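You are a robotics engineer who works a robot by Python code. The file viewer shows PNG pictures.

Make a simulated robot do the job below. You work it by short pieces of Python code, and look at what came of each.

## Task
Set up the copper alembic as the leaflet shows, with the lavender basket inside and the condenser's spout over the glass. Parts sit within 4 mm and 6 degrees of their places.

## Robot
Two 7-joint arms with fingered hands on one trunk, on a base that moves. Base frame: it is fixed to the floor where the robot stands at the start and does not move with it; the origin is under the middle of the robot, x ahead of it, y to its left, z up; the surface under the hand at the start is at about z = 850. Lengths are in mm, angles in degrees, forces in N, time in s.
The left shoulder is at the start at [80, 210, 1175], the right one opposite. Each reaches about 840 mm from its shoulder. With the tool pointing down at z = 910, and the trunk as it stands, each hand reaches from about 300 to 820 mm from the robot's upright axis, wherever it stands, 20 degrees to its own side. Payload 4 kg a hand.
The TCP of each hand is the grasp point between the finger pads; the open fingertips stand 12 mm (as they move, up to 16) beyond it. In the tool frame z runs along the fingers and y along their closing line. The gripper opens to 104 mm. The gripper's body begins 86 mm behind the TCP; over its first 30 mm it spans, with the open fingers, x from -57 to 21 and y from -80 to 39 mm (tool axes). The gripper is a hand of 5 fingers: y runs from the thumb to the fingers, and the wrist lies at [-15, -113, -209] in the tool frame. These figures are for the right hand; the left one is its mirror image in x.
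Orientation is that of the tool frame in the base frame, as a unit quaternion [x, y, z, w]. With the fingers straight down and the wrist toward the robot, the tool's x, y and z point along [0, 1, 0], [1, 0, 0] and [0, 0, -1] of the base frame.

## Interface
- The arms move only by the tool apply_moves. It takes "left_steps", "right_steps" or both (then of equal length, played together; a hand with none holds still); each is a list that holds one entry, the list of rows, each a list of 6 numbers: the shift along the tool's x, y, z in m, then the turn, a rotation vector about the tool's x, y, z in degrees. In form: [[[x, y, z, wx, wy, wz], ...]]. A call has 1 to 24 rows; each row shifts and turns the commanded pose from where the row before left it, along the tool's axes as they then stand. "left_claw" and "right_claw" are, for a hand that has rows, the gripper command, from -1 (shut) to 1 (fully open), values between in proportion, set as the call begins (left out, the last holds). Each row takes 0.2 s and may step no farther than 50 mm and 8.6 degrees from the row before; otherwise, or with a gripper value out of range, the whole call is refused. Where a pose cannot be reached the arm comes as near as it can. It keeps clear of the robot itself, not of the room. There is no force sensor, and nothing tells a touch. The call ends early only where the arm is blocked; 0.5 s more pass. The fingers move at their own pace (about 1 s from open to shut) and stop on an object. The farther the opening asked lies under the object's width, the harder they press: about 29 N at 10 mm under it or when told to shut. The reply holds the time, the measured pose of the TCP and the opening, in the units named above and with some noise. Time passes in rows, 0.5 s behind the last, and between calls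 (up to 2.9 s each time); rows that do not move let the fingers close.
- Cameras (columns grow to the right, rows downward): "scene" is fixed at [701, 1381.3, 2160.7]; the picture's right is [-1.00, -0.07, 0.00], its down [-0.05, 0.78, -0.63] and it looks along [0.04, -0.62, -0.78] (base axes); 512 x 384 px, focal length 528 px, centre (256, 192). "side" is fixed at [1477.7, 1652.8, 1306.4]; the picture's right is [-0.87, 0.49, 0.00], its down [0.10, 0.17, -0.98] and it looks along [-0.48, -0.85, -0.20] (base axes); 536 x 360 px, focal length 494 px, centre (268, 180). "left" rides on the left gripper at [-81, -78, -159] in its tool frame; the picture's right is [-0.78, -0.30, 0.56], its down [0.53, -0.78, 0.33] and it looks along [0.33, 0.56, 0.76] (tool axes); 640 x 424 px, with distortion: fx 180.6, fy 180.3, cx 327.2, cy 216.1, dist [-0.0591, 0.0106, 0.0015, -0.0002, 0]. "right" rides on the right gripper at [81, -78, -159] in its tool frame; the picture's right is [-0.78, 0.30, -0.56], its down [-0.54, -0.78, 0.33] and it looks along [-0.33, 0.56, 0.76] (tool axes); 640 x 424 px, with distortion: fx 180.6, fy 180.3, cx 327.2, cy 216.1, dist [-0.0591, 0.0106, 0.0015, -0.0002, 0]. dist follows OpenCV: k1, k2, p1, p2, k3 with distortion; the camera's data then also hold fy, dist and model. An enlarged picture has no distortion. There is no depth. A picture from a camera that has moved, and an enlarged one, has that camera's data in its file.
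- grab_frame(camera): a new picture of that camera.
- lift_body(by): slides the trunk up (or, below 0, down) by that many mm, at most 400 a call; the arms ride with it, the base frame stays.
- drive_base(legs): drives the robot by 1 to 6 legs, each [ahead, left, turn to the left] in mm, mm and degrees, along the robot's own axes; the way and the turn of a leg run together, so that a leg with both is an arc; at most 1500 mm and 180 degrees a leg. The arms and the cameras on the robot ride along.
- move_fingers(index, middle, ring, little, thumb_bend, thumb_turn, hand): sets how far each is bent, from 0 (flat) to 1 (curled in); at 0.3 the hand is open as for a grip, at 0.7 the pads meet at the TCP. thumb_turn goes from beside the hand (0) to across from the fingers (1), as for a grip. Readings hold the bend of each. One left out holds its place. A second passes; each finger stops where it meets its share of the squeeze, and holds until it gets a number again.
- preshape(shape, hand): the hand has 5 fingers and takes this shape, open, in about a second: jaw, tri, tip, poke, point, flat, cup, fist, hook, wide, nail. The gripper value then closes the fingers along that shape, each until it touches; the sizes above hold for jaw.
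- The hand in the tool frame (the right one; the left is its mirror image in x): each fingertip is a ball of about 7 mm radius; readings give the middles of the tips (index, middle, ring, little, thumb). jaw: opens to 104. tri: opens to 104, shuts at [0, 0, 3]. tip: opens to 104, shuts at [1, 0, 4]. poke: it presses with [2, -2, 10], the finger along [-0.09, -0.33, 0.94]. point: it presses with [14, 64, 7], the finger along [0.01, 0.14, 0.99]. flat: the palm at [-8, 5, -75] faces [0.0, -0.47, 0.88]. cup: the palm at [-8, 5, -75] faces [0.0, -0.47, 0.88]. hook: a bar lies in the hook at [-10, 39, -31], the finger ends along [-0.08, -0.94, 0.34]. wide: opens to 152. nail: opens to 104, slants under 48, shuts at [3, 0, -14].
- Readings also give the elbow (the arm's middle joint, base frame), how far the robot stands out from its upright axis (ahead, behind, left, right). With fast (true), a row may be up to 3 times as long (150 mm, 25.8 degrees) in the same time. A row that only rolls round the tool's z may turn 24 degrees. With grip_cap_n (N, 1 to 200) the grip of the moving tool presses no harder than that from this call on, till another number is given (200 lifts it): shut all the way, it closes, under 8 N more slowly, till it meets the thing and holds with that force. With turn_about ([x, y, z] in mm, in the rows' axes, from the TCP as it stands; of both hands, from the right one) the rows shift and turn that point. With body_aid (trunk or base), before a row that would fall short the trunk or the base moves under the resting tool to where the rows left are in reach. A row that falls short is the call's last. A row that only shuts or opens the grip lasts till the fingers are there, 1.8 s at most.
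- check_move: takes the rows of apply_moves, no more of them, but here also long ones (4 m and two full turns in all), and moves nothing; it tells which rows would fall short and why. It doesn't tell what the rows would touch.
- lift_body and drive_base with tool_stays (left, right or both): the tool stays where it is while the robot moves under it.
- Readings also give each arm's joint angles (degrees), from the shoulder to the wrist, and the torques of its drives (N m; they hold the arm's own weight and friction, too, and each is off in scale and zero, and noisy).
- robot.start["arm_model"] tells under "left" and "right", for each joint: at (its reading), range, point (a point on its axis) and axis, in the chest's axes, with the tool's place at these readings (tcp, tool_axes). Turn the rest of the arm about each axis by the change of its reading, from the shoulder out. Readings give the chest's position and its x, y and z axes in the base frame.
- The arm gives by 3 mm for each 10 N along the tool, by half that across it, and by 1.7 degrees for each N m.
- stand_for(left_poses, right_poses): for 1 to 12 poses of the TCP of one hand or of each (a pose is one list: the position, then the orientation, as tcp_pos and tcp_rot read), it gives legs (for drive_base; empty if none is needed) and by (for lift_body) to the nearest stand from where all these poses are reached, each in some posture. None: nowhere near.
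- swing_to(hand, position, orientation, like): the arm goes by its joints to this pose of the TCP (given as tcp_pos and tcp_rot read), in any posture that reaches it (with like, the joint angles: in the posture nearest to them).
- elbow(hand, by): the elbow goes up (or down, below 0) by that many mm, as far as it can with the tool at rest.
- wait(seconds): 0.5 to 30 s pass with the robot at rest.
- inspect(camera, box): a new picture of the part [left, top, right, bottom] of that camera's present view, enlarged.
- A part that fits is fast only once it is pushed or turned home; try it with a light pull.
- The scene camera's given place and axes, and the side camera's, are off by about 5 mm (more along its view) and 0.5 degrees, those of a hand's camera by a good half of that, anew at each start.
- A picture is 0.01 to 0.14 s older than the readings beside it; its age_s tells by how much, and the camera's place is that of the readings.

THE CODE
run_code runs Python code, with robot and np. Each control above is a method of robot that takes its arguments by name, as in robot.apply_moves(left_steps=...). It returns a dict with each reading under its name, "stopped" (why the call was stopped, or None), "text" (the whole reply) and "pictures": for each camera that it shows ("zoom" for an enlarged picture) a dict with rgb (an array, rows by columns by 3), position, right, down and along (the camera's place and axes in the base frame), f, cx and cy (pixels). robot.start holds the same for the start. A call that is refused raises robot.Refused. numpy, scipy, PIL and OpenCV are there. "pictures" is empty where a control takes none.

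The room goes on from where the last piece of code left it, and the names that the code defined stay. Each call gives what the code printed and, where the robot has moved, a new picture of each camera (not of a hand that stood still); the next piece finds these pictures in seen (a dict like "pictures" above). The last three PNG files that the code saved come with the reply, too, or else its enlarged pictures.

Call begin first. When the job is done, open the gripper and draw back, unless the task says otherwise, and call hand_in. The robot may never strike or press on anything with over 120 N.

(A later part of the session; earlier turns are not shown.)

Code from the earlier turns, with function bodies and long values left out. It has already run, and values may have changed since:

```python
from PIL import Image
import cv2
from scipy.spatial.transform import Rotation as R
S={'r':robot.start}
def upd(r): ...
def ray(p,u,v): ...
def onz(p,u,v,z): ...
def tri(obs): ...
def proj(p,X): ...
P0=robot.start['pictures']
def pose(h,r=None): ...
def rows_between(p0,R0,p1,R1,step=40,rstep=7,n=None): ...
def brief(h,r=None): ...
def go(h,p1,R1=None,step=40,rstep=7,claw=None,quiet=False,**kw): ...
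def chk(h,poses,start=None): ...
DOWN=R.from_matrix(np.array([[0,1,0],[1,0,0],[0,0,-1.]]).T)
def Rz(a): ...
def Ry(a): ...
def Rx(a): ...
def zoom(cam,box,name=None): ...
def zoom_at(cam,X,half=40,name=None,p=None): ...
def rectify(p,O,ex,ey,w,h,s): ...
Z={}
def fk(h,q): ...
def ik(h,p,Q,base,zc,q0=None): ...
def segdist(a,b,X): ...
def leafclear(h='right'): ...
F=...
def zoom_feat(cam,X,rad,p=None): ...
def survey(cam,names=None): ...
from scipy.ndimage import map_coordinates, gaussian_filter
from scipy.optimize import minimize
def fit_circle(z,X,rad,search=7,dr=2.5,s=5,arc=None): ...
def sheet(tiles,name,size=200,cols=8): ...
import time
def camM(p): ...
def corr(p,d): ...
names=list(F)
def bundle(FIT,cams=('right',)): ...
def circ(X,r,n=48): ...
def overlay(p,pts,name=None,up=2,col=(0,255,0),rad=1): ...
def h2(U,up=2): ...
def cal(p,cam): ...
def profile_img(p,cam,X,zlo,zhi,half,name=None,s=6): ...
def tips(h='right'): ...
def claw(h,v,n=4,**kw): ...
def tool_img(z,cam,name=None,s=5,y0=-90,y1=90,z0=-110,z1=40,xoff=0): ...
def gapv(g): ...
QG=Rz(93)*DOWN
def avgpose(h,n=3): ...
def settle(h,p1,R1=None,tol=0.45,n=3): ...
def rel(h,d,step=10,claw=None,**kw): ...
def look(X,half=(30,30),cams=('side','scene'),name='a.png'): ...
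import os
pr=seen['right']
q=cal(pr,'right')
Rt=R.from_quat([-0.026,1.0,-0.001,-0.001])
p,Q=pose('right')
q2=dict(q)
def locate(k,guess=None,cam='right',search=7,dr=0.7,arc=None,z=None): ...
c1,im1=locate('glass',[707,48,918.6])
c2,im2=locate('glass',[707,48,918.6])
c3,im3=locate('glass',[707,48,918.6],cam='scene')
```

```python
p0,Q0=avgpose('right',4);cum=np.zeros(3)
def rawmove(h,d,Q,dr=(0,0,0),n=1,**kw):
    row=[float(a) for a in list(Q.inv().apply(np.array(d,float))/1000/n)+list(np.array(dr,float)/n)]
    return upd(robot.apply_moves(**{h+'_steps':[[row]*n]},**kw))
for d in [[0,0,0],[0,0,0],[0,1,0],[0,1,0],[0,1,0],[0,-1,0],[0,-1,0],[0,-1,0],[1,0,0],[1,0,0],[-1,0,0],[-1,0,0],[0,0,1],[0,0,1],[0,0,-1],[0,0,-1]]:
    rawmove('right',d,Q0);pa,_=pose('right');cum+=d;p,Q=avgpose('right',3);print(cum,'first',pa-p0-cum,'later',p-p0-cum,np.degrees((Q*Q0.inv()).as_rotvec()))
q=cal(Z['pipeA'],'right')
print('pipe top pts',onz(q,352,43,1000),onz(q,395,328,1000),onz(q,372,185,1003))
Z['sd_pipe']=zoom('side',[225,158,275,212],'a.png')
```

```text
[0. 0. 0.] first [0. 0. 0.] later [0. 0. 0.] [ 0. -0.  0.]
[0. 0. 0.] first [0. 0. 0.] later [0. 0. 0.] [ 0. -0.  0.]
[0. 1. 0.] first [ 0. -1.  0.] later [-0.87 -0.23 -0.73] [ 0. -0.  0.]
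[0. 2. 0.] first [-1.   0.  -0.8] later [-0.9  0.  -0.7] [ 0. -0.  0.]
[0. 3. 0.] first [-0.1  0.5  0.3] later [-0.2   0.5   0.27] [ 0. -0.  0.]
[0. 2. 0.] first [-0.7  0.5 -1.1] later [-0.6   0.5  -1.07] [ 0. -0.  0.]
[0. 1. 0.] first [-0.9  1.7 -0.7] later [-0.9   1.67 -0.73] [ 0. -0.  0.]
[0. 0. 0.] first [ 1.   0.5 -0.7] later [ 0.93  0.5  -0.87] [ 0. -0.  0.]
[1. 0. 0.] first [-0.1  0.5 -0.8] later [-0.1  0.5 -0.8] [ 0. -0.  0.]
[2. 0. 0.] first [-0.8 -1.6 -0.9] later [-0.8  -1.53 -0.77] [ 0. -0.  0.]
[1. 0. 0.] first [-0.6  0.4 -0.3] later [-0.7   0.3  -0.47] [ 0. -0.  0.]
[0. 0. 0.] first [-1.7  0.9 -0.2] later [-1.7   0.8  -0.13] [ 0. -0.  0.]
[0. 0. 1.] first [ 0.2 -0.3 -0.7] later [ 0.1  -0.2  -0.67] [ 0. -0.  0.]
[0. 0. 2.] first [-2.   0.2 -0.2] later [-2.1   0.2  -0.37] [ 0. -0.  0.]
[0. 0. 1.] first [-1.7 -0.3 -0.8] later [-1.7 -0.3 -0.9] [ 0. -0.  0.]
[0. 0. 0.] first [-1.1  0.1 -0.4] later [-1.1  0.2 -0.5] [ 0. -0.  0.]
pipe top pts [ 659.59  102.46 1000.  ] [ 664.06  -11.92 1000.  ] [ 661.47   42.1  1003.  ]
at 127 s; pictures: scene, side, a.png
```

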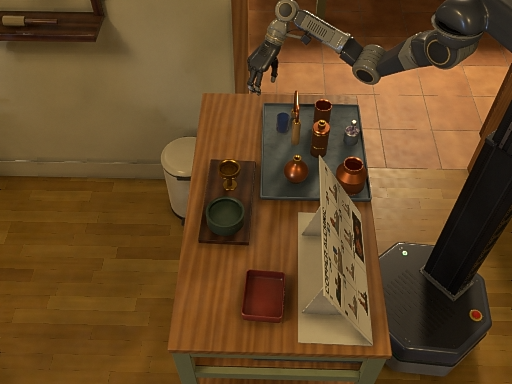

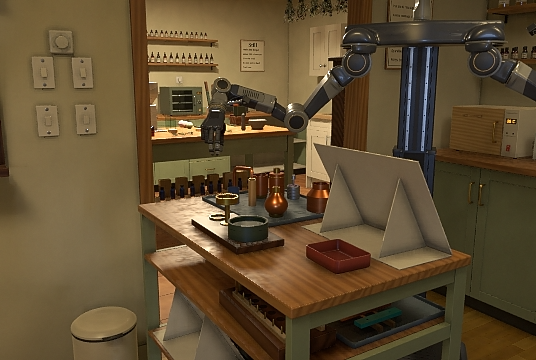

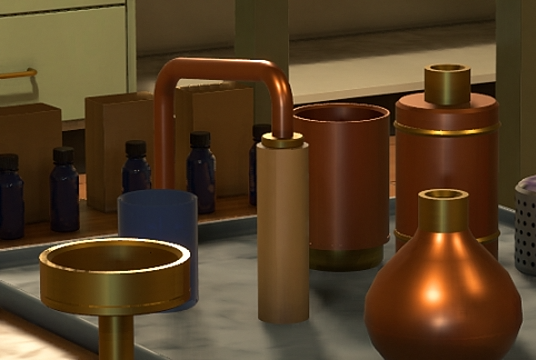

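```python
CMD={}
def sync(h): CMD[h]=pose(h)
def mv(h,p1,R1=None,step=35,rstep=7,claw=None,blend=None,quiet=False,**kw):
    p0,R0=CMD[h];p1=np.array(p1,float);R1=R0 if R1 is None else R1
    rows=rows_between(p0,R0,p1,R1,step,rstep)
    for i in range(0,len(rows),24):
        a={h+'_steps':[rows[i:i+24]]}
        if claw is not None: a[h+'_claw']=claw
        r=upd(robot.apply_moves(**a,**kw))
        if r['stopped']: break
    p,Q=pose(h);e=p-p1;er=(Q*R1.inv()).as_rotvec()
    if r['stopped']: print('STOPPED',r['stopped']);sync(h)
    else:
        al=blend if blend is not None else (0.6 if np.linalg.norm(p1-p0)>60 else 0.3)
        CMD[h]=(p1+al*e,R.from_rotvec(al*er)*R1)
    if not quiet: print(f"{h} t {r['t']} at",p,'err',e,np.degrees(er),'gap',r[h+'_finger_gap'])
    return r
def fine(h,p1,R1=None,n=3):
    for i in range(n): mv(h,p1,R1,quiet=i<n-1)
r=upd(robot.lift_body(by=-90,tool_stays='right'));brief('right');sync('right');leafclear()
QG=Rz(92)*DOWN*Ry(6)
F['glass'][:2]=[706.0,49.8]
G=np.array([706.0,49.8-0.7,903.5])-QG.apply([0,0,3.5])
print(chk('right',[(G+[5,0,130],QG),(G,QG)]))
mv('right',G+[8,0,140],QG,claw=gapv(62));leafclear()
mv('right',G+[0,0,50],QG,step=15);leafclear()
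upd(robot.wait(seconds=2))
c,im=locate('glass');Image.fromarray(im).save('b.png')
zs=look([706,50,980],half=(50,40))
```

```text
right t 129.3 pos [ 770.8   61.2 1060.5] rot [0.339, 0.941, -0.002, -0.003] gap 61.5 stopped None J [86.9, 60.7, -22.7, 61.8, 58.3, -102.8, -58.6]
elbow [ 470.7   50.4 1113. ] wrist [ 711.75  -35.04 1270.09] forearm axis to leaflet 364 hand axis 382 cam 366
every row is in reach
right fingertips at the last pose, as now bent (base frame): [[696.0, 86.0, 902.0], [714.0, 87.0, 901.0], [737.0, 43.0, 959.0], [749.0, 43.0, 962.0], [707.0, 11.0, 902.0]]
right t 131.0 at [ 714.3   48.5 1044.7] err [-0.07 -0.61 -2.28] [-0.01  0.08  0.07] gap 62.9
elbow [ 473.4    7.9 1182.7] wrist [ 755.4   -63.07 1250.95] forearm axis to leaflet 416 hand axis 374 cam 444
right t 132.6 at [705.7  50.4 955.8] err [-0.67  1.29 -1.18] [ 0.1   0.08 -0.05] gap 62.9
elbow [ 453.5   18.1 1136.9] wrist [ 746.57  -61.65 1161.83] forearm axis to leaflet 403 hand axis 386 cam 430
glass right [706.87  51.17 918.64] r 21.93 score 0.75
at 135 s; pictures: scene, right, left, side, b.png, a.png
```

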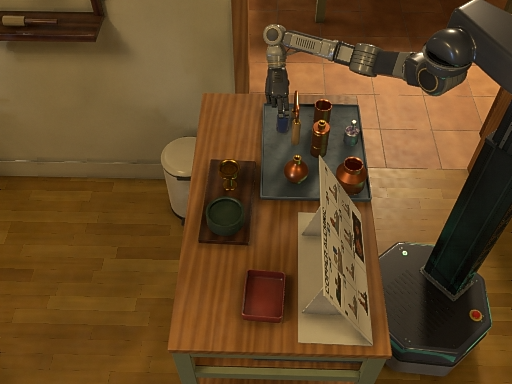

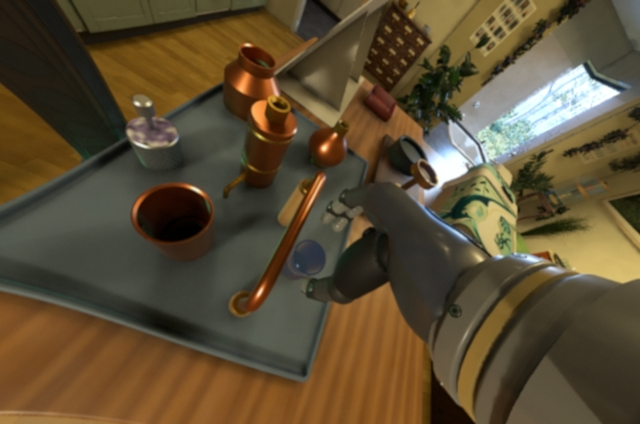

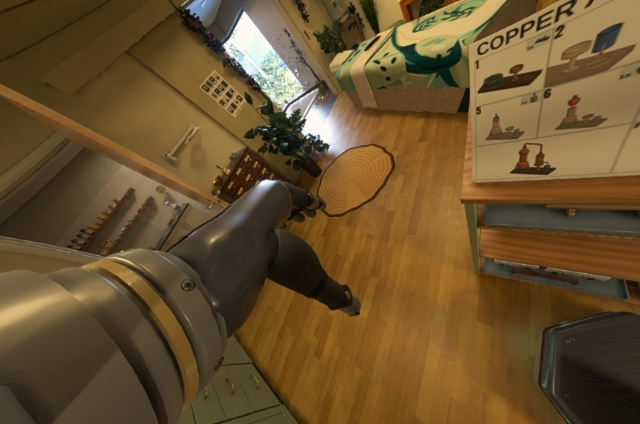

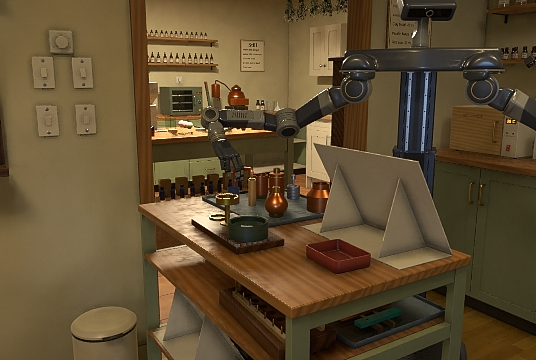

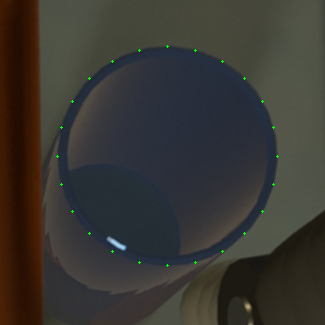

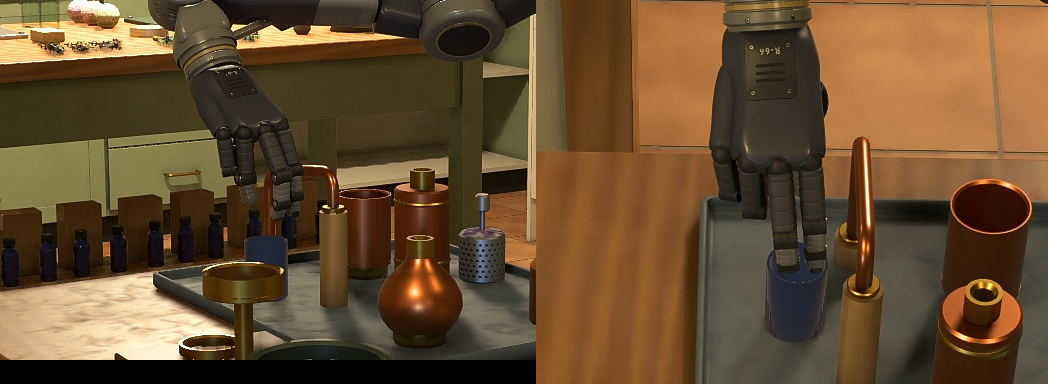

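```python
G=np.array([706.4,50.5-0.7,903.5])-QG.apply([0,0,3.5])
mv('right',G+[0,0,27],QG,step=10)
c,im=locate('glass')
if np.linalg.norm(c[:2]-[706.4,50.5])<3:
    mv('right',G,QG,step=8)
    mv('right',G,QG)
    c,im=locate('glass')
z=zoom('right',[275,195,385,300],'b.png')
zs=look([706,50,960],half=(40,40))
```

```text
right t 135.6 at [707.   50.1 933.6] err [ 0.23  0.29 -0.38] [-0.01 -0.04 -0.05] gap 62.9
glass right [706.89  50.75 918.64] r 21.87 score 0.77
right t 136.9 at [707.4  49.2 907.1] err [ 0.63 -0.61  0.12] [-0.01 -0.04 -0.05] gap 62.9
right t 137.1 at [707.3  49.3 907.1] err [ 0.53 -0.51  0.12] [-0.01 -0.04 -0.05] gap 62.9
glass right [706.69  51.51 918.64] r 21.01 score 0.5
at 137 s; pictures: scene, right, side, b.png, a.png
```

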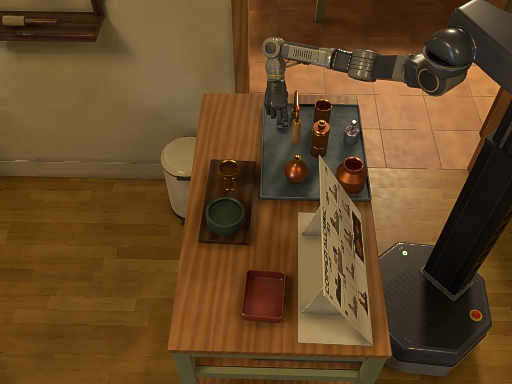

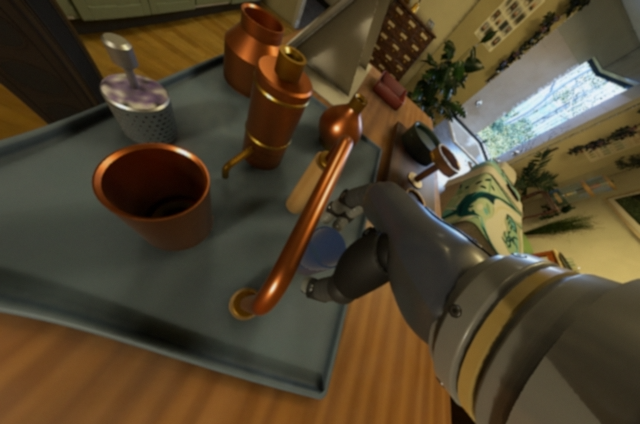

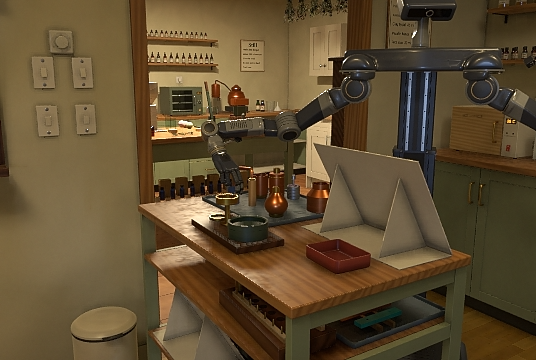

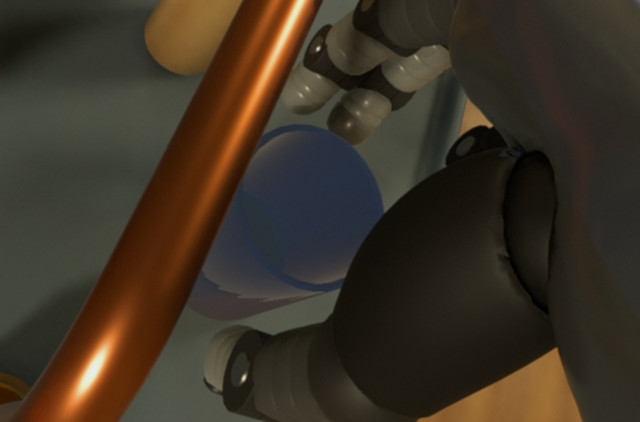

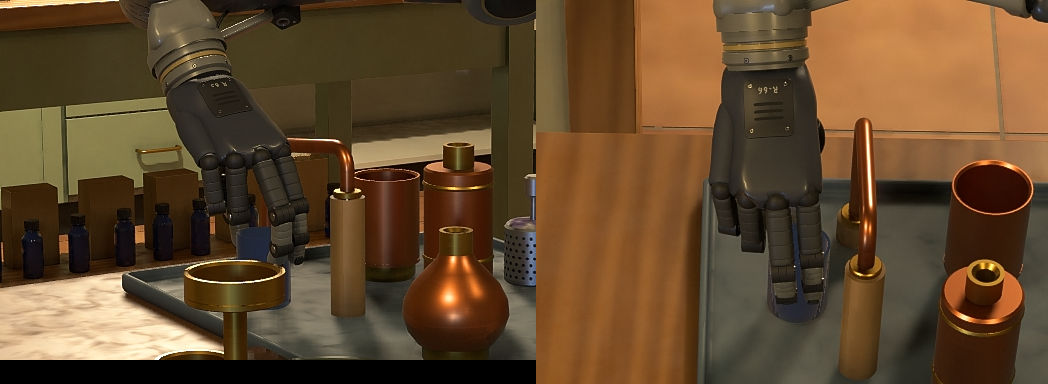

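```python
claw('right',gapv(49),n=3,grip_cap_n=10);tips()
claw('right',-1,n=5,grip_cap_n=10);tips();brief('right')
pg,Qg=pose('right')
mv('right',G+[0,0,20],QG,step=6);tips()
z=zoom('right',[275,195,385,300],'b.png')
zs=look([706,50,920],half=(30,32))
```

```text
gap 47.6 bend [0.51, 0.51, 0.95, 0.96, 0.53, 1.0] tips [[8.4, 30.5, 3.9], [-8.9, 31.6, 4.2], [-24.9, -7.1, -55.1], [-36.2, -7.8, -62.7], [-0.2, -31.6, 3.9]]
gap 36.2 bend [0.56, 0.56, 1.0, 1.0, 0.56, 1.0] tips [[8.5, 24.5, 3.5], [-9.1, 26.1, 3.3], [-24.2, -6.3, -64.1], [-35.9, -6.8, -67.9], [0.0, -25.5, 2.8]]
right t 140.3 pos [707.3  49.2 907.1] rot [-0.017, 0.999, -0.001, -0.052] gap 36.2 stopped None J [89.9, 63.1, -54.3, 33.5, 79.3, -103.5, -108.0]
right t 141.5 at [706.7  49.9 926.5] err [-0.07  0.09 -0.48] [-0.01 -0.04 -0.05] gap 36.2
gap 36.2 bend [0.56, 0.56, 1.0, 1.0, 0.56, 1.0] tips [[8.5, 24.5, 3.5], [-9.1, 26.1, 3.3], [-24.6, -5.5, -64.4], [-37.4, -5.2, -70.6], [0.0, -25.5, 2.8]]
at 141 s; pictures: scene, right, side, b.png, a.png
```

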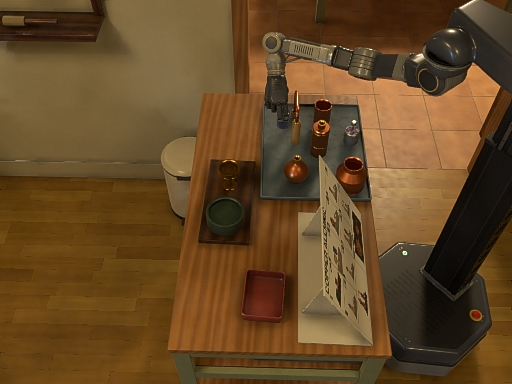

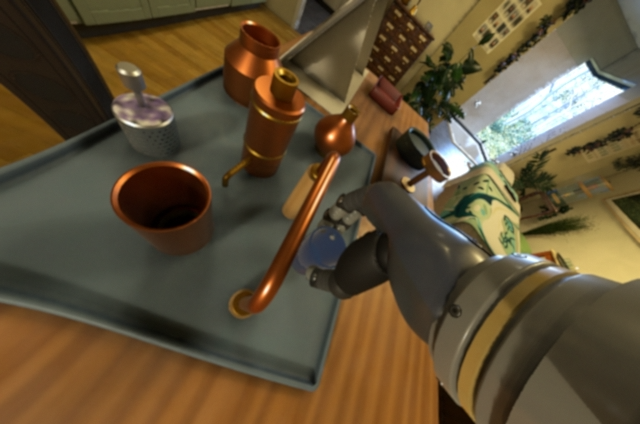

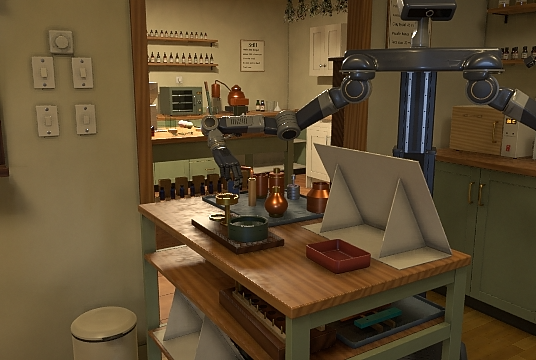

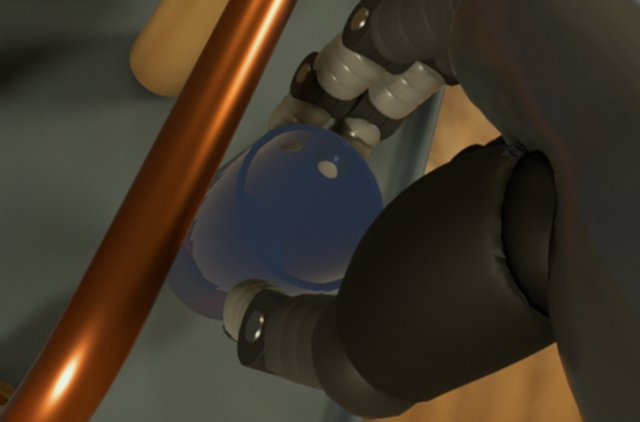

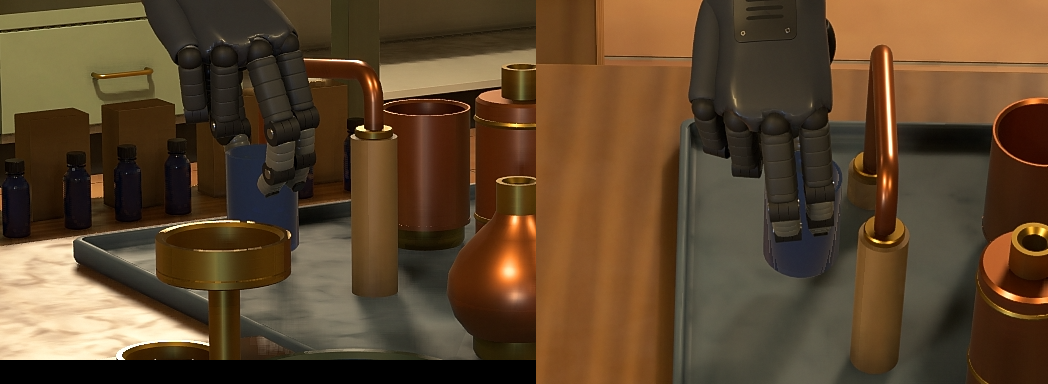

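```python
mv('right',G+[4,0,70],QG,step=12)
mv('right',[760,70,1060],QG,step=20)
QP=Rz(0)*DOWN*Ry(6)
mv('right',[850,170,1050],QP,step=20,rstep=6);leafclear();tips()
MODEL={'glass':dict(sil=[(0,21.8),(60,21.8)],circ=[(0,21.8,'front'),(60,21.8,'full')]),
 'pot':dict(sil=[(2,48),(54,48),(77.5,29.3),(96.5,29.3)],circ=[(1,47.6,'front'),(96.5,29.3,'full'),(54,48,'front')]),
 'col':dict(sil=[(0.5,25),(7,25),None,(14,28.6),(89.5,28.6)],circ=[(0.5,24.7,'front'),(13.8,28.6,'front'),(89.5,28.6,'full')]),
 'cond':dict(sil=[(1,28),(119,28),None,(125,12.5),(138.5,12.5)],circ=[(1,27.7,'front'),(138.5,12.5,'full'),(119,28,'full')]),
 'basket':dict(sil=[(1,24.5),(48,24.5),None,(58,3),(73,3),None,(76,8),(90,8)],circ=[(0.5,24.3,'front'),(49,24.5,'back')]),
 'onion':dict(sil=[(1,25),(6,25),None,(82,12.6),(99.3,12.6)],circ=[(0.5,24.7,'front'),(99.3,12.6,'full')])}
def model_pts(k,O,A,cpos,ds=2.5):
    m=MODEL[k] if isinstance(k,str) else k;A=A/np.linalg.norm(A);P=[];T=[]
    v=cpos-O;hz=v@A;w=v-hz*A;D=np.linalg.norm(w);e1=w/D;e2=np.cross(A,e1)
    s=m['sil']
    for a,b in zip(s[:-1],s[1:]):
        if a is None or b is None: continue
        sl=(b[1]-a[1])/(b[0]-a[0]);n=max(2,int(abs(b[0]-a[0])/ds))
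        for zz in np.linspace(a[0],b[0],n):
            r=a[1]+sl*(zz-a[0]);c=np.clip((r+sl*(hz-zz))/D,-1,1)
            for sg in(1,-1):
                u=c*e1+sg*np.sqrt(1-c*c)*e2;P.append(O+A*zz+r*u);T.append(A+sl*u)
    for zz,r,kind in m['circ']:
        lim=np.degrees(np.arccos(min(1,r/D)))-4
        an={'full':(-180,176),'front':(-lim,lim),'back':(90,270)}[kind];n=max(8,int(np.radians(an[1]-an[0])*r/ds))
        if kind!='full': n=max(8,int(np.pi*r/ds))
        for t in np.radians(np.linspace(*an,n)):
            u=np.cos(t)*e1+np.sin(t)*e2;P.append(O+A*zz+r*u);T.append(np.cross(A,u))
    return np.array(P),np.array(T)
def grads(z,sig):
    f=np.sqrt(z['rgb'].astype(float)+4)
    return gaussian_filter(f,(sig,sig,0),order=(0,1,0)),gaussian_filter(f,(sig,sig,0),order=(1,0,0))
def escore(q,g,P,T):
    uv=proj(q,P);t=proj(q,P+0.3*T)-uv;t/=np.linalg.norm(t,axis=1)[:,None]+1e-9
    co=[uv[:,1],uv[:,0]]
    GX=np.stack([map_coordinates(g[0][...,c],co,order=1) for c in range(3)],-1);GY=np.stack([map_coordinates(g[1][...,c],co,order=1) for c in range(3)],-1)
    gn=np.linalg.norm(GX*t[:,1:2]-GY*t[:,:1],axis=1);gt=np.linalg.norm(GX*t[:,:1]+GY*t[:,1:2],axis=1)
    return np.sqrt(np.maximum(gn-gt,0)+1e-4).mean()
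def axis_of(a,b): 
    A=np.array([np.tan(np.radians(a)),np.tan(np.radians(b)),1.]);return A/np.linalg.norm(A)
def draw_model(k,O,A,pics,name,up=2):
    ims=[overlay(q,[model_pts(k,O,A,q['position'],ds=4)[0]],up=up) for q in pics];H=max(i.shape[0] for i in ims)
    ims=[np.pad(i,((0,H-i.shape[0]),(0,0),(0,0))) for i in ims]
    out=[]
    for q,im in zip(pics,ims):
        uv=proj(q,model_pts(k,O,A,q['position'])[0])*up;a=int(max(0,uv[:,0].min()-90));b=int(min(im.shape[1],uv[:,0].max()+90));out.append((255*(im[:,a:b]/255.)**0.75).astype(np.uint8))
    Image.fromarray(np.hstack(out)).save(name)
def fit_part(k,O,pics,tilt=(0,0),h=40,name='a.png',starts=6,spread=(1.5,2.),sigs=(1.5,0.8,0.4),fix=None):
    O=np.array(O,float);x0=np.r_[O+axis_of(*tilt)*h,tilt];rng=np.random.default_rng(0)
    mmpx=[np.linalg.norm(O-q['position'])/q['f'] for q in pics]
    Gs=[[grads(q,max(0.8,s/m)) for q,m in zip(pics,mmpx)] for s in sigs]
    def f(x,g):
        A=axis_of(*x[3:]);Oo=x[:3]-A*h
        return -sum(escore(q,gi,*model_pts(k,Oo,A,q['position'])) for q,gi in zip(pics,g))+2e-4*np.sum((x-x0)**2)
    res=[]
    for s_ in range(starts):
        x=x0+(0 if s_==0 else rng.normal(size=5)*np.r_[[spread[0]]*3,[spread[1]]*2])
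        for g,st in zip(Gs,(1.5,0.7,0.3)):
            o=minimize(f,x,args=(g,),method='Nelder-Mead',options={'initial_simplex':x+np.r_[np.zeros((1,5)),st*np.eye(5)],'xatol':.05,'fatol':1e-3,'maxfev':220});x=o.x
        res.append((o.fun,x))
    res.sort(key=lambda a:a[0]);x=res[0][1];A=axis_of(*x[3:]);O=x[:3]-A*h
    print(k,'bottom',O,'tilt',x[3:],'scores',[round(-a[0],3) for a in res],'2nd',res[1][1]-x if len(res)>1 else '')
    if name: draw_model(k,O,A,pics,name)
    return O,A
def snaps(X,rad=45,cams=('side','scene','right')):
    out=[]
    for c in cams:
        p=robot.grab_frame(camera=c)['pictures'][c];H,W=p['rgb'].shape[:2]
        d=np.array([[i,j,l] for i in(-1,1) for j in(-1,1) for l in(-1,1)])*np.array([40,40,rad])
        uv=proj(p,np.array(X)+d);lo,hi=uv.min(0),uv.max(0);cc=(lo+hi)/2
        hh=min(H/2,max((hi[1]-lo[1])/2,(hi[0]-lo[0])/2*H/W,H/12));hw=hh*W/H;cc=np.clip(cc,[hw,hh],[W-hw,H-hh])
        out.append(cal(zoom(c,[cc[0]-hw,cc[1]-hh,cc[0]+hw,cc[1]+hh]),c))
    return out
HOLD={}
def set_hold(O,A,pq=None):
    p,Q=pq or pose('right');HOLD['O']=Q.inv().apply(np.array(O)-p);HOLD['A']=Q.inv().apply(A);print('in tool',HOLD['O'],np.round(HOLD['A'],3).tolist())
def held():
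    p,Q=pose('right');return p+Q.apply(HOLD['O']),Q.apply(HOLD['A'])
def tl(A): return np.degrees(np.arctan2(A[:2],A[2]))
set_hold([706.8,50.3,858.6],[0,0,1],(pg,Qg))
upd(robot.wait(seconds=0.5))
O,A=held();print(O,tl(A));pics=snaps(O+30*A)
t0=time.time();O,A=fit_part('glass',O,pics,tl(A),h=45);print(time.time()-t0)
```

```text
right t 142.8 at [709.7  50.5 977.8] err [-1.07  0.69  0.82] [-0.01 -0.04 -0.05] gap 36.2
right t 144.4 at [ 759.3   68.6 1060. ] err [-0.7 -1.4  0. ] [-0.01 -0.04 -0.05] gap 36.2
right t 148.2 at [ 851.1  171.3 1051.3] err [1.1 1.3 1.3] [-0.16 -0.47 -0.35] gap 36.0
elbow [ 477.5   43.2 1133.6] wrist [ 736.2   135.81 1256.76] forearm axis to leaflet 314 hand axis 313 cam 257
gap 36.0 bend [0.56, 0.56, 1.0, 1.0, 0.56, 1.0] tips [[8.5, 24.5, 3.5], [-9.1, 26.1, 3.3], [-24.6, -5.5, -64.4], [-37.4, -5.2, -70.6], [0.0, -25.5, 2.8]]
in tool [-4.58  1.13 48.29] [0.104, -0.0, -0.995]
[ 852.46  171.72 1002.71] [-0.4   0.04]
glass bottom [ 852.01  168.02 1003.58] tilt [-0.15  2.08] scores [np.float64(2.204), np.float64(2.204), np.float64(2.204), np.float64(2.204), np.float64(2.203), np.float64(2.199)] 2nd [-0.01 -0.03 -0.09 -0.03 -0.  ]
23.83782148361206
at 149 s; pictures: scene, right, side, a.png
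```

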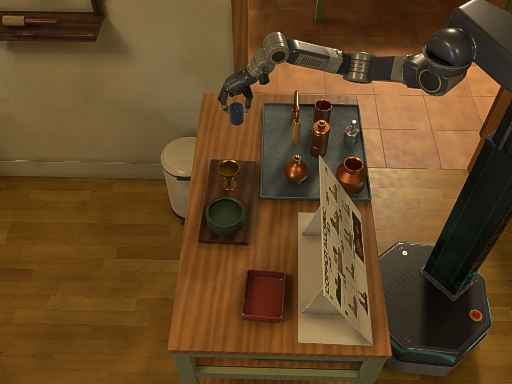

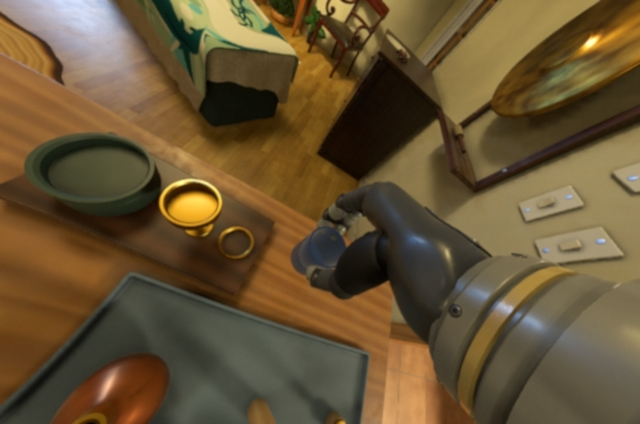

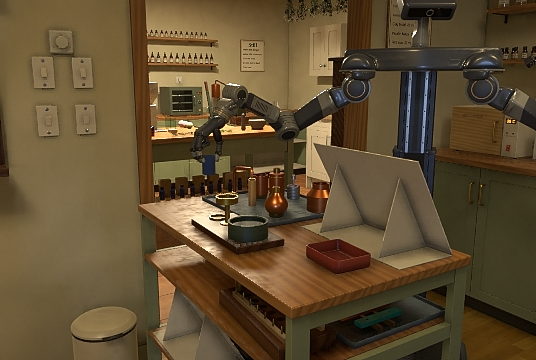

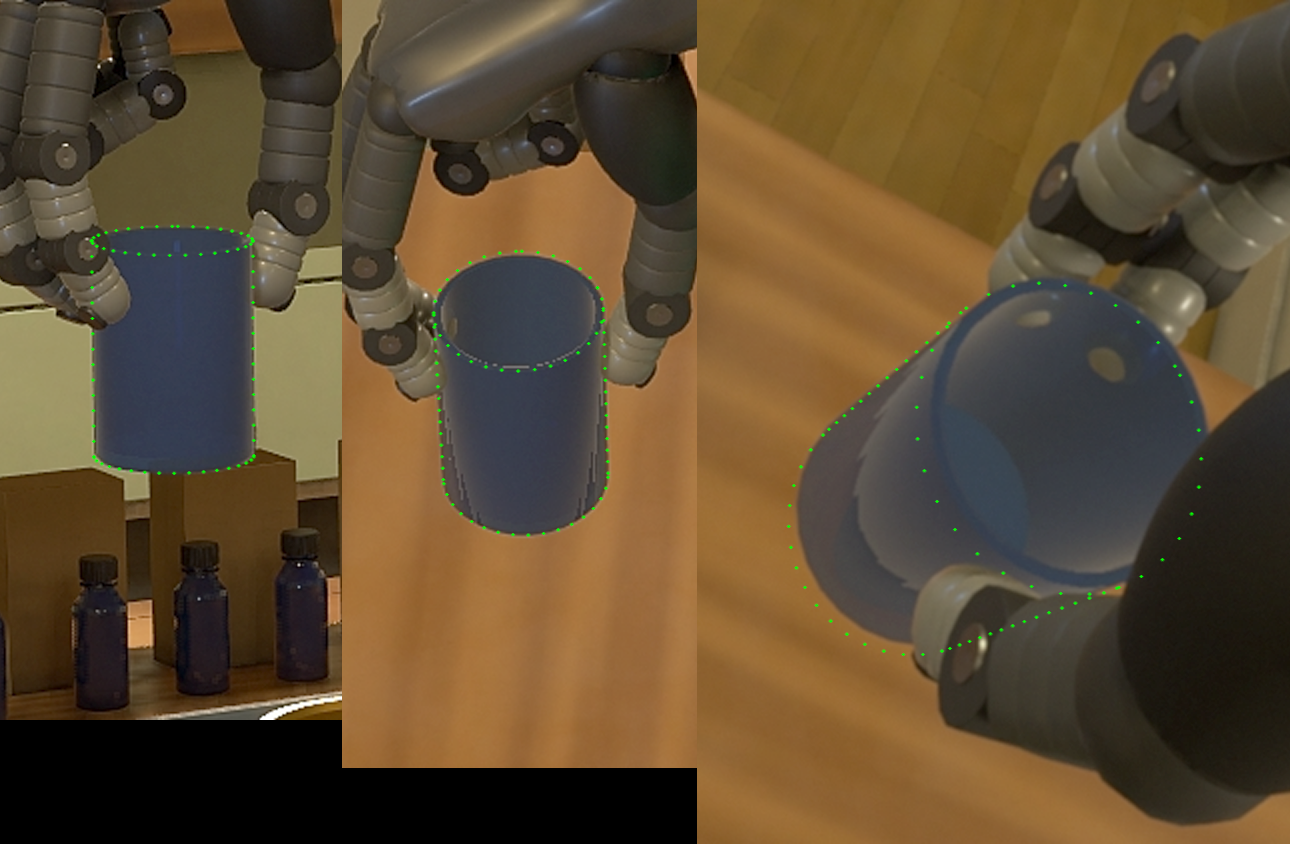

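```python
def patch(cam,X,half=35,s=4,box=None):
    z=zoom(cam,box);q=cal(z,cam);d=np.array(X)-q['position'];d/=np.linalg.norm(d);ex=np.cross(d,[0,0,1]);ex/=np.linalg.norm(ex);ey=np.cross(d,ex)
    return rectify(q,X-ex*half-ey*half,ex,ey,2*half,2*half,s).astype(np.float32),ex,ey
def shift(a,b,m=28,s=4):
    r=cv2.matchTemplate(b,a[m:-m,m:-m],cv2.TM_SQDIFF);j,i=np.unravel_index(r.argmin(),r.shape)
    fx=(r[j,i-1]-r[j,i+1])/(2*(r[j,i-1]-2*r[j,i]+r[j,i+1]));fy=(r[j-1,i]-r[j+1,i])/(2*(r[j-1,i]-2*r[j,i]+r[j+1,i]))
    return np.array([i+fx-m,j+fy-m])/s
p0,Q0=pose('right');Xh=p0+Q0.apply([0,10,-90])
boxes={}
for c in('side','scene'):
    u,v=proj(P0[c],Xh)[0];boxes[c]=[u-42,v-30,u+42,v+30]
ref={c:patch(c,Xh,half=25,box=boxes[c]) for c in boxes};cum=np.zeros(3)
for d in [[0,2,0],[0,-2,0],[2,0,0],[-2,0,0],[0,0,2],[0,0,-2],[0,.3,0],[0,.3,0],[0,-.6,0]]:
    rawmove('right',d,Q0);upd(robot.wait(seconds=0.5));cum+=d;p,Q=pose('right');A_=[];b_=[]
    for c in boxes:
        im,ex,ey=patch(c,Xh,half=25,box=boxes[c]);s_=shift(ref[c][0],im);A_+=[ex,ey];b_+=list(s_)
    dv=np.linalg.lstsq(np.array(A_),np.array(b_),rcond=None)[0]
    print(cum,'reading-cmd',p-p0-cum,'vision-cmd',dv-cum)
```

```text
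[0. 2. 0.] reading-cmd [ 0.1 -1.8 -0.5] vision-cmd [-0.07 -0.81  0.04]
[0. 0. 0.] reading-cmd [ 0.7 -1.6 -2. ] vision-cmd [-0.67 -0.51 -0.04]
[2. 0. 0.] reading-cmd [ 0.1 -1.7 -0.8] vision-cmd [-0.63 -0.26 -0.01]
[0. 0. 0.] reading-cmd [ 1.  -1.6 -0.8] vision-cmd [-0.35 -0.93 -0.07]
[0. 0. 2.] reading-cmd [ 0.6 -1.7 -1.5] vision-cmd [ 0.32 -1.72 -1.69]
[0. 0. 0.] reading-cmd [ 0.8 -0.2 -0.8] vision-cmd [ 0.09  0.46 -0.3 ]
[0.  0.3 0. ] reading-cmd [ 0.8 -0.5 -0.8] vision-cmd [-0.19 -0.41 -0.4 ]
[0.  0.6 0. ] reading-cmd [ 0.8 -0.8 -0.8] vision-cmd [-0.17 -0.69 -0.37]
[0. 0. 0.] reading-cmd [ 0.8 -0.2 -0.8] vision-cmd [ 0.1   0.58 -0.17]
at 157 s; pictures: scene, side, 393_zoom.png, 396_zoom.png, 397_zoom.png
```

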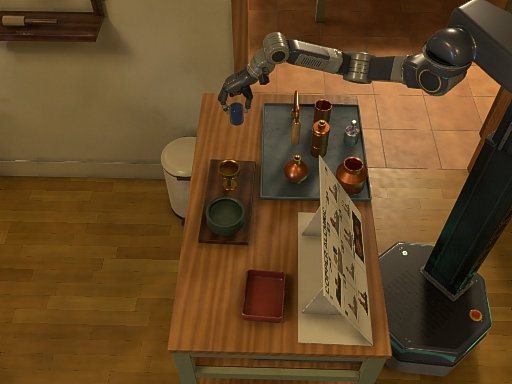

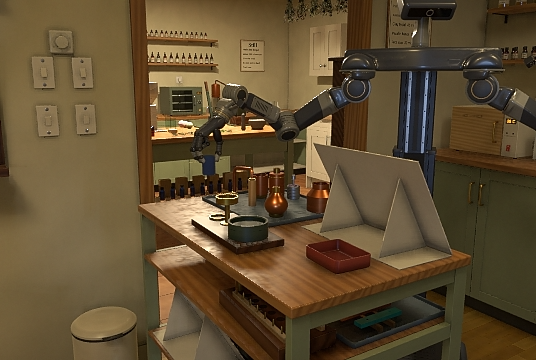

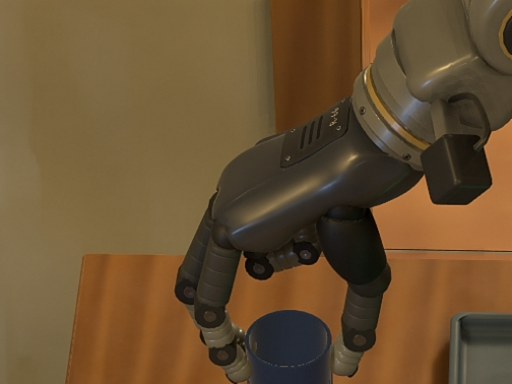

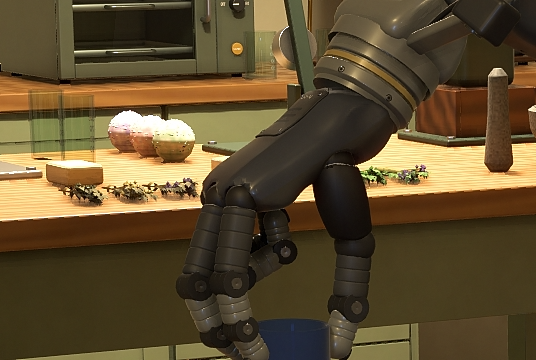

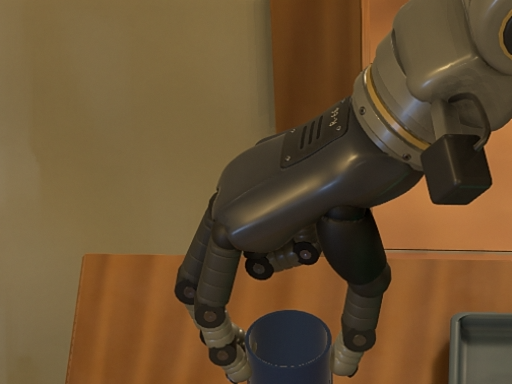

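```python
p0,Q0=pose('right');box=[140,170,246,240]
z0=zoom('right',box);q0=cal(z0,'right');c0=fit_circle(q0,F['holder'][:3],34.1,search=3,dr=0.5)[0];print(c0-F['holder'][:3]);cum=np.zeros(3)
for d in [[0,2,0],[0,-2,0],[2,0,0],[-2,0,0],[0,.3,0],[0,.3,0],[0,-.6,0],[1,1,0],[-1,-1,0]]:
    rawmove('right',d,Q0);upd(robot.wait(seconds=0.5));cum+=d;p,Q=pose('right')
    z=zoom('right',box);q=dict(q0);q['rgb']=z['rgb'];c=fit_circle(q,F['holder'][:3],34.1,search=4,dr=0.5)[0]
    print(cum,'reading-cmd',p-p0-cum,'campos-cmd',z['position']-z0['position']-cum,'vision-cmd',c0-c-cum)
Image.fromarray(z['rgb']).save('a.png')
```

```text
[ 2.03 -1.    0.  ]
[0. 2. 0.] reading-cmd [-0.6 -0.1  0.1] campos-cmd [-2.7  1.1 -0.3] vision-cmd [-0.34  0.23  0.  ]
[0. 0. 0.] reading-cmd [-0.8  0.6  0.1] campos-cmd [-2.   2.4  0.1] vision-cmd [0.02 0.59 0.  ]
[2. 0. 0.] reading-cmd [ 0.  -0.3  0.2] campos-cmd [-0.7  0.8 -0.5] vision-cmd [-0.09  0.14  0.  ]
[0. 0. 0.] reading-cmd [-0.5  0.1  0.1] campos-cmd [-0.9  0.9  0.2] vision-cmd [-0.24 -0.06  0.  ]
[0.  0.3 0. ] reading-cmd [-0.5 -0.2  0.2] campos-cmd [-0.9  0.7  0.2] vision-cmd [-0.19 -0.2   0.  ]
[0.  0.6 0. ] reading-cmd [-0.2 -1.6  1.2] campos-cmd [-0.8  0.7  0.3] vision-cmd [-0.01 -0.11  0.  ]
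[0. 0. 0.] reading-cmd [-0.3 -1.   1.2] campos-cmd [-0.8  1.3  0.3] vision-cmd [-0.03  0.49  0.  ]
[1. 1. 0.] reading-cmd [-0.2 -0.1  1.1] campos-cmd [-1.5  1.1  0.5] vision-cmd [ 0.12 -0.1   0.  ]
[0. 0. 0.] reading-cmd [-0.5 -0.9  0.1] campos-cmd [-1.8  1.2 -0.3] vision-cmd [-0.06 -0.11  0.  ]
at 166 s; pictures: scene, side, a.png
```

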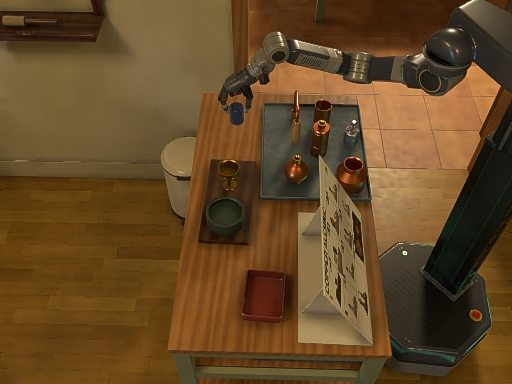

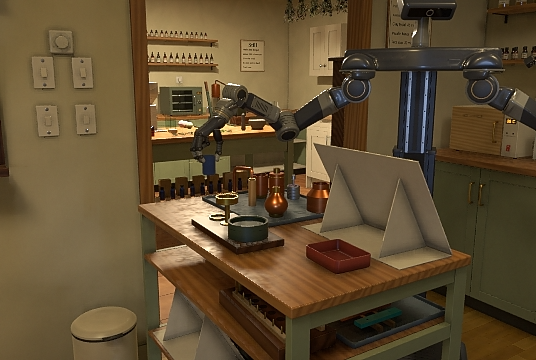

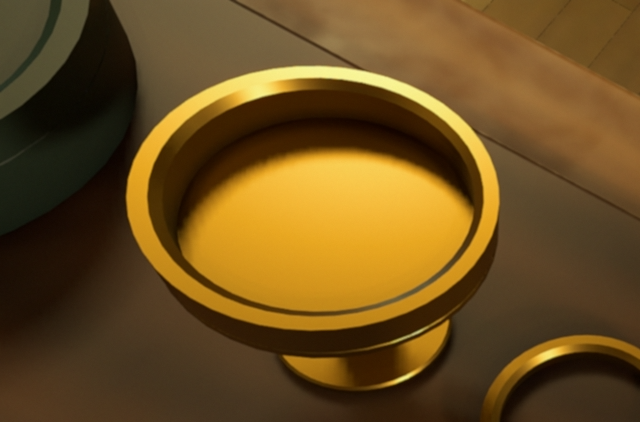

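```python
def set_hold(O,A):
    p,Q=CMD['right'];HOLD['O']=Q.inv().apply(np.array(O)-p);HOLD['A']=Q.inv().apply(A);print('in tool',HOLD['O'],np.round(HOLD['A'],3).tolist())
def held():
    p,Q=CMD['right'];return p+Q.apply(HOLD['O']),Q.apply(HOLD['A'])
def upright(Q):
    A=Q.apply(HOLD['A']);v=np.cross(A,[0,0,1.]);s=np.linalg.norm(v)
    return (R.from_rotvec(v/s*np.arcsin(s)) if s>1e-6 else R.identity())*Q
def put(O,Q=None,level=True,blend=0,**kw):
    Q=CMD['right'][1] if Q is None else Q
    if level: Q=upright(Q)
    return mv('right',np.array(O,float)-Q.apply(HOLD['O']),Q,blend=blend,**kw)
def measure(k,h=45,cams=('side','scene'),rad=50,starts=3,name='a.png',update=True,**kw):
    upd(robot.wait(seconds=0.6));O,A=held();print('predicted',O,tl(A))
    pics=snaps(O+h*A,rad,cams);O,A=fit_part(k,O,pics,tl(A),h=h,starts=starts,name=name,**kw)
    if update: set_hold(O,A)
    return O,A,pics
set_hold(O,A)
RING=np.array([F['ring'][0],F['ring'][1],874.])
put(RING+[0,0,112],step=20)
O,A,pics=measure('glass',h=30)
```

```text
in tool [-7.6   1.13 46.67] [0.139, 0.002, -0.99]
right t 167.3 at [ 862.2  264.6 1033.5] err [0.33 0.83 0.23] [ 0.12 -0.2   0.11] gap 35.6
predicted [863.09 262.73 986.  ] [-0. -0.]
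glass bottom [862.15 263.77 986.42] tilt [-0.16 -0.04] scores [np.float64(1.881), np.float64(1.88), np.float64(1.877)] 2nd [ 0.    0.02 -0.   -0.    0.01]
in tool [-6.51  0.18 46.39] [0.138, -0.001, -0.99]
at 168 s; pictures: scene, right, side, a.png
```

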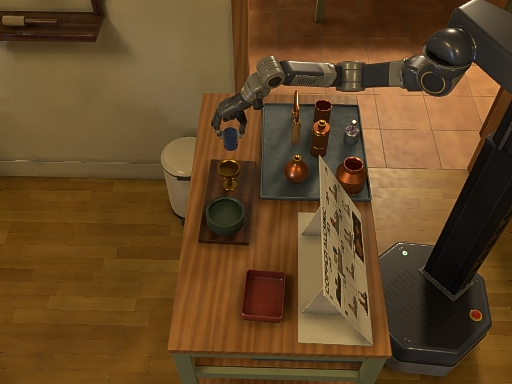

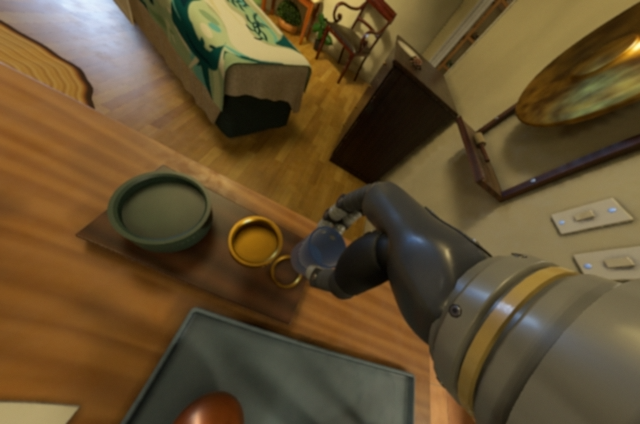

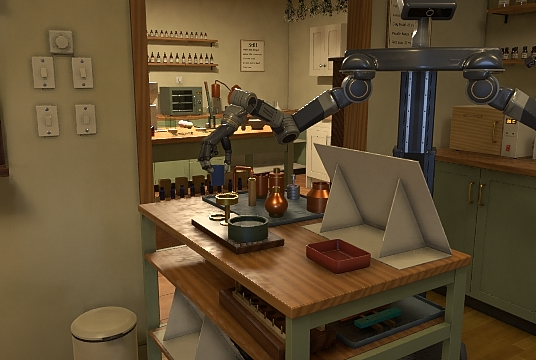

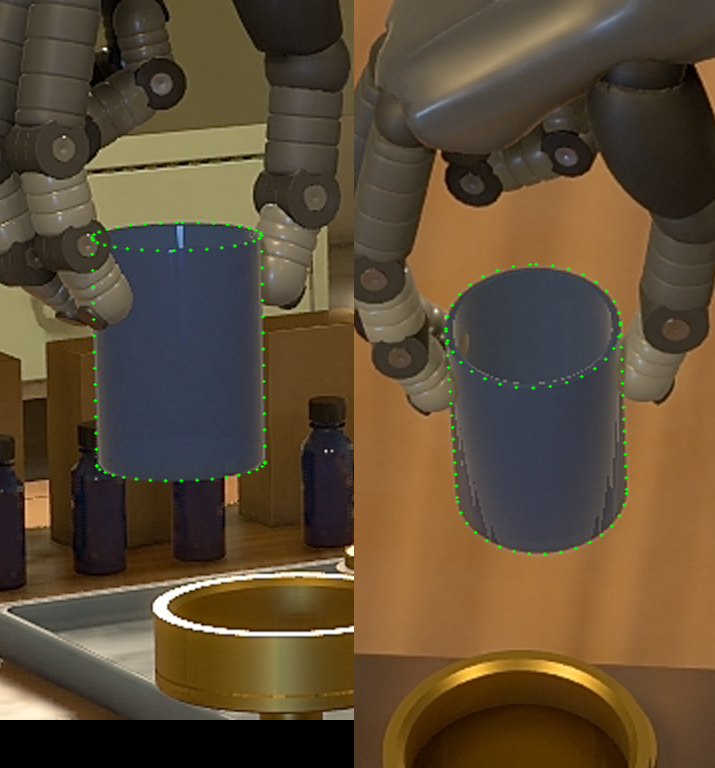

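```python
put(RING+[0,0,60],step=15)
put(RING+[0,0,15.5],step=10)
upd(robot.wait(seconds=0.6))
O,A=held();pics=snaps(RING+[0,0,25],30)
ims=[overlay(q,[model_pts('glass',O,A,q['position'],ds=4)[0],circ(F['ring'],28.1,36),circ(F['holder'],34.1,36)],nm+'.png') for q,nm in zip(pics,'abc')]
```

```text
right t 169.0 at [862.7 261.3 980.3] err [-0.24 -1.47 -0.55] [ 0.09 -0.11  0.05] gap 35.6
right t 170.4 at [863.3 264.5 936.9] err [0.36 1.73 0.55] [ 0.09 -0.11  0.05] gap 35.6
at 171 s; pictures: scene, right, side, a.png, b.png, c.png
```

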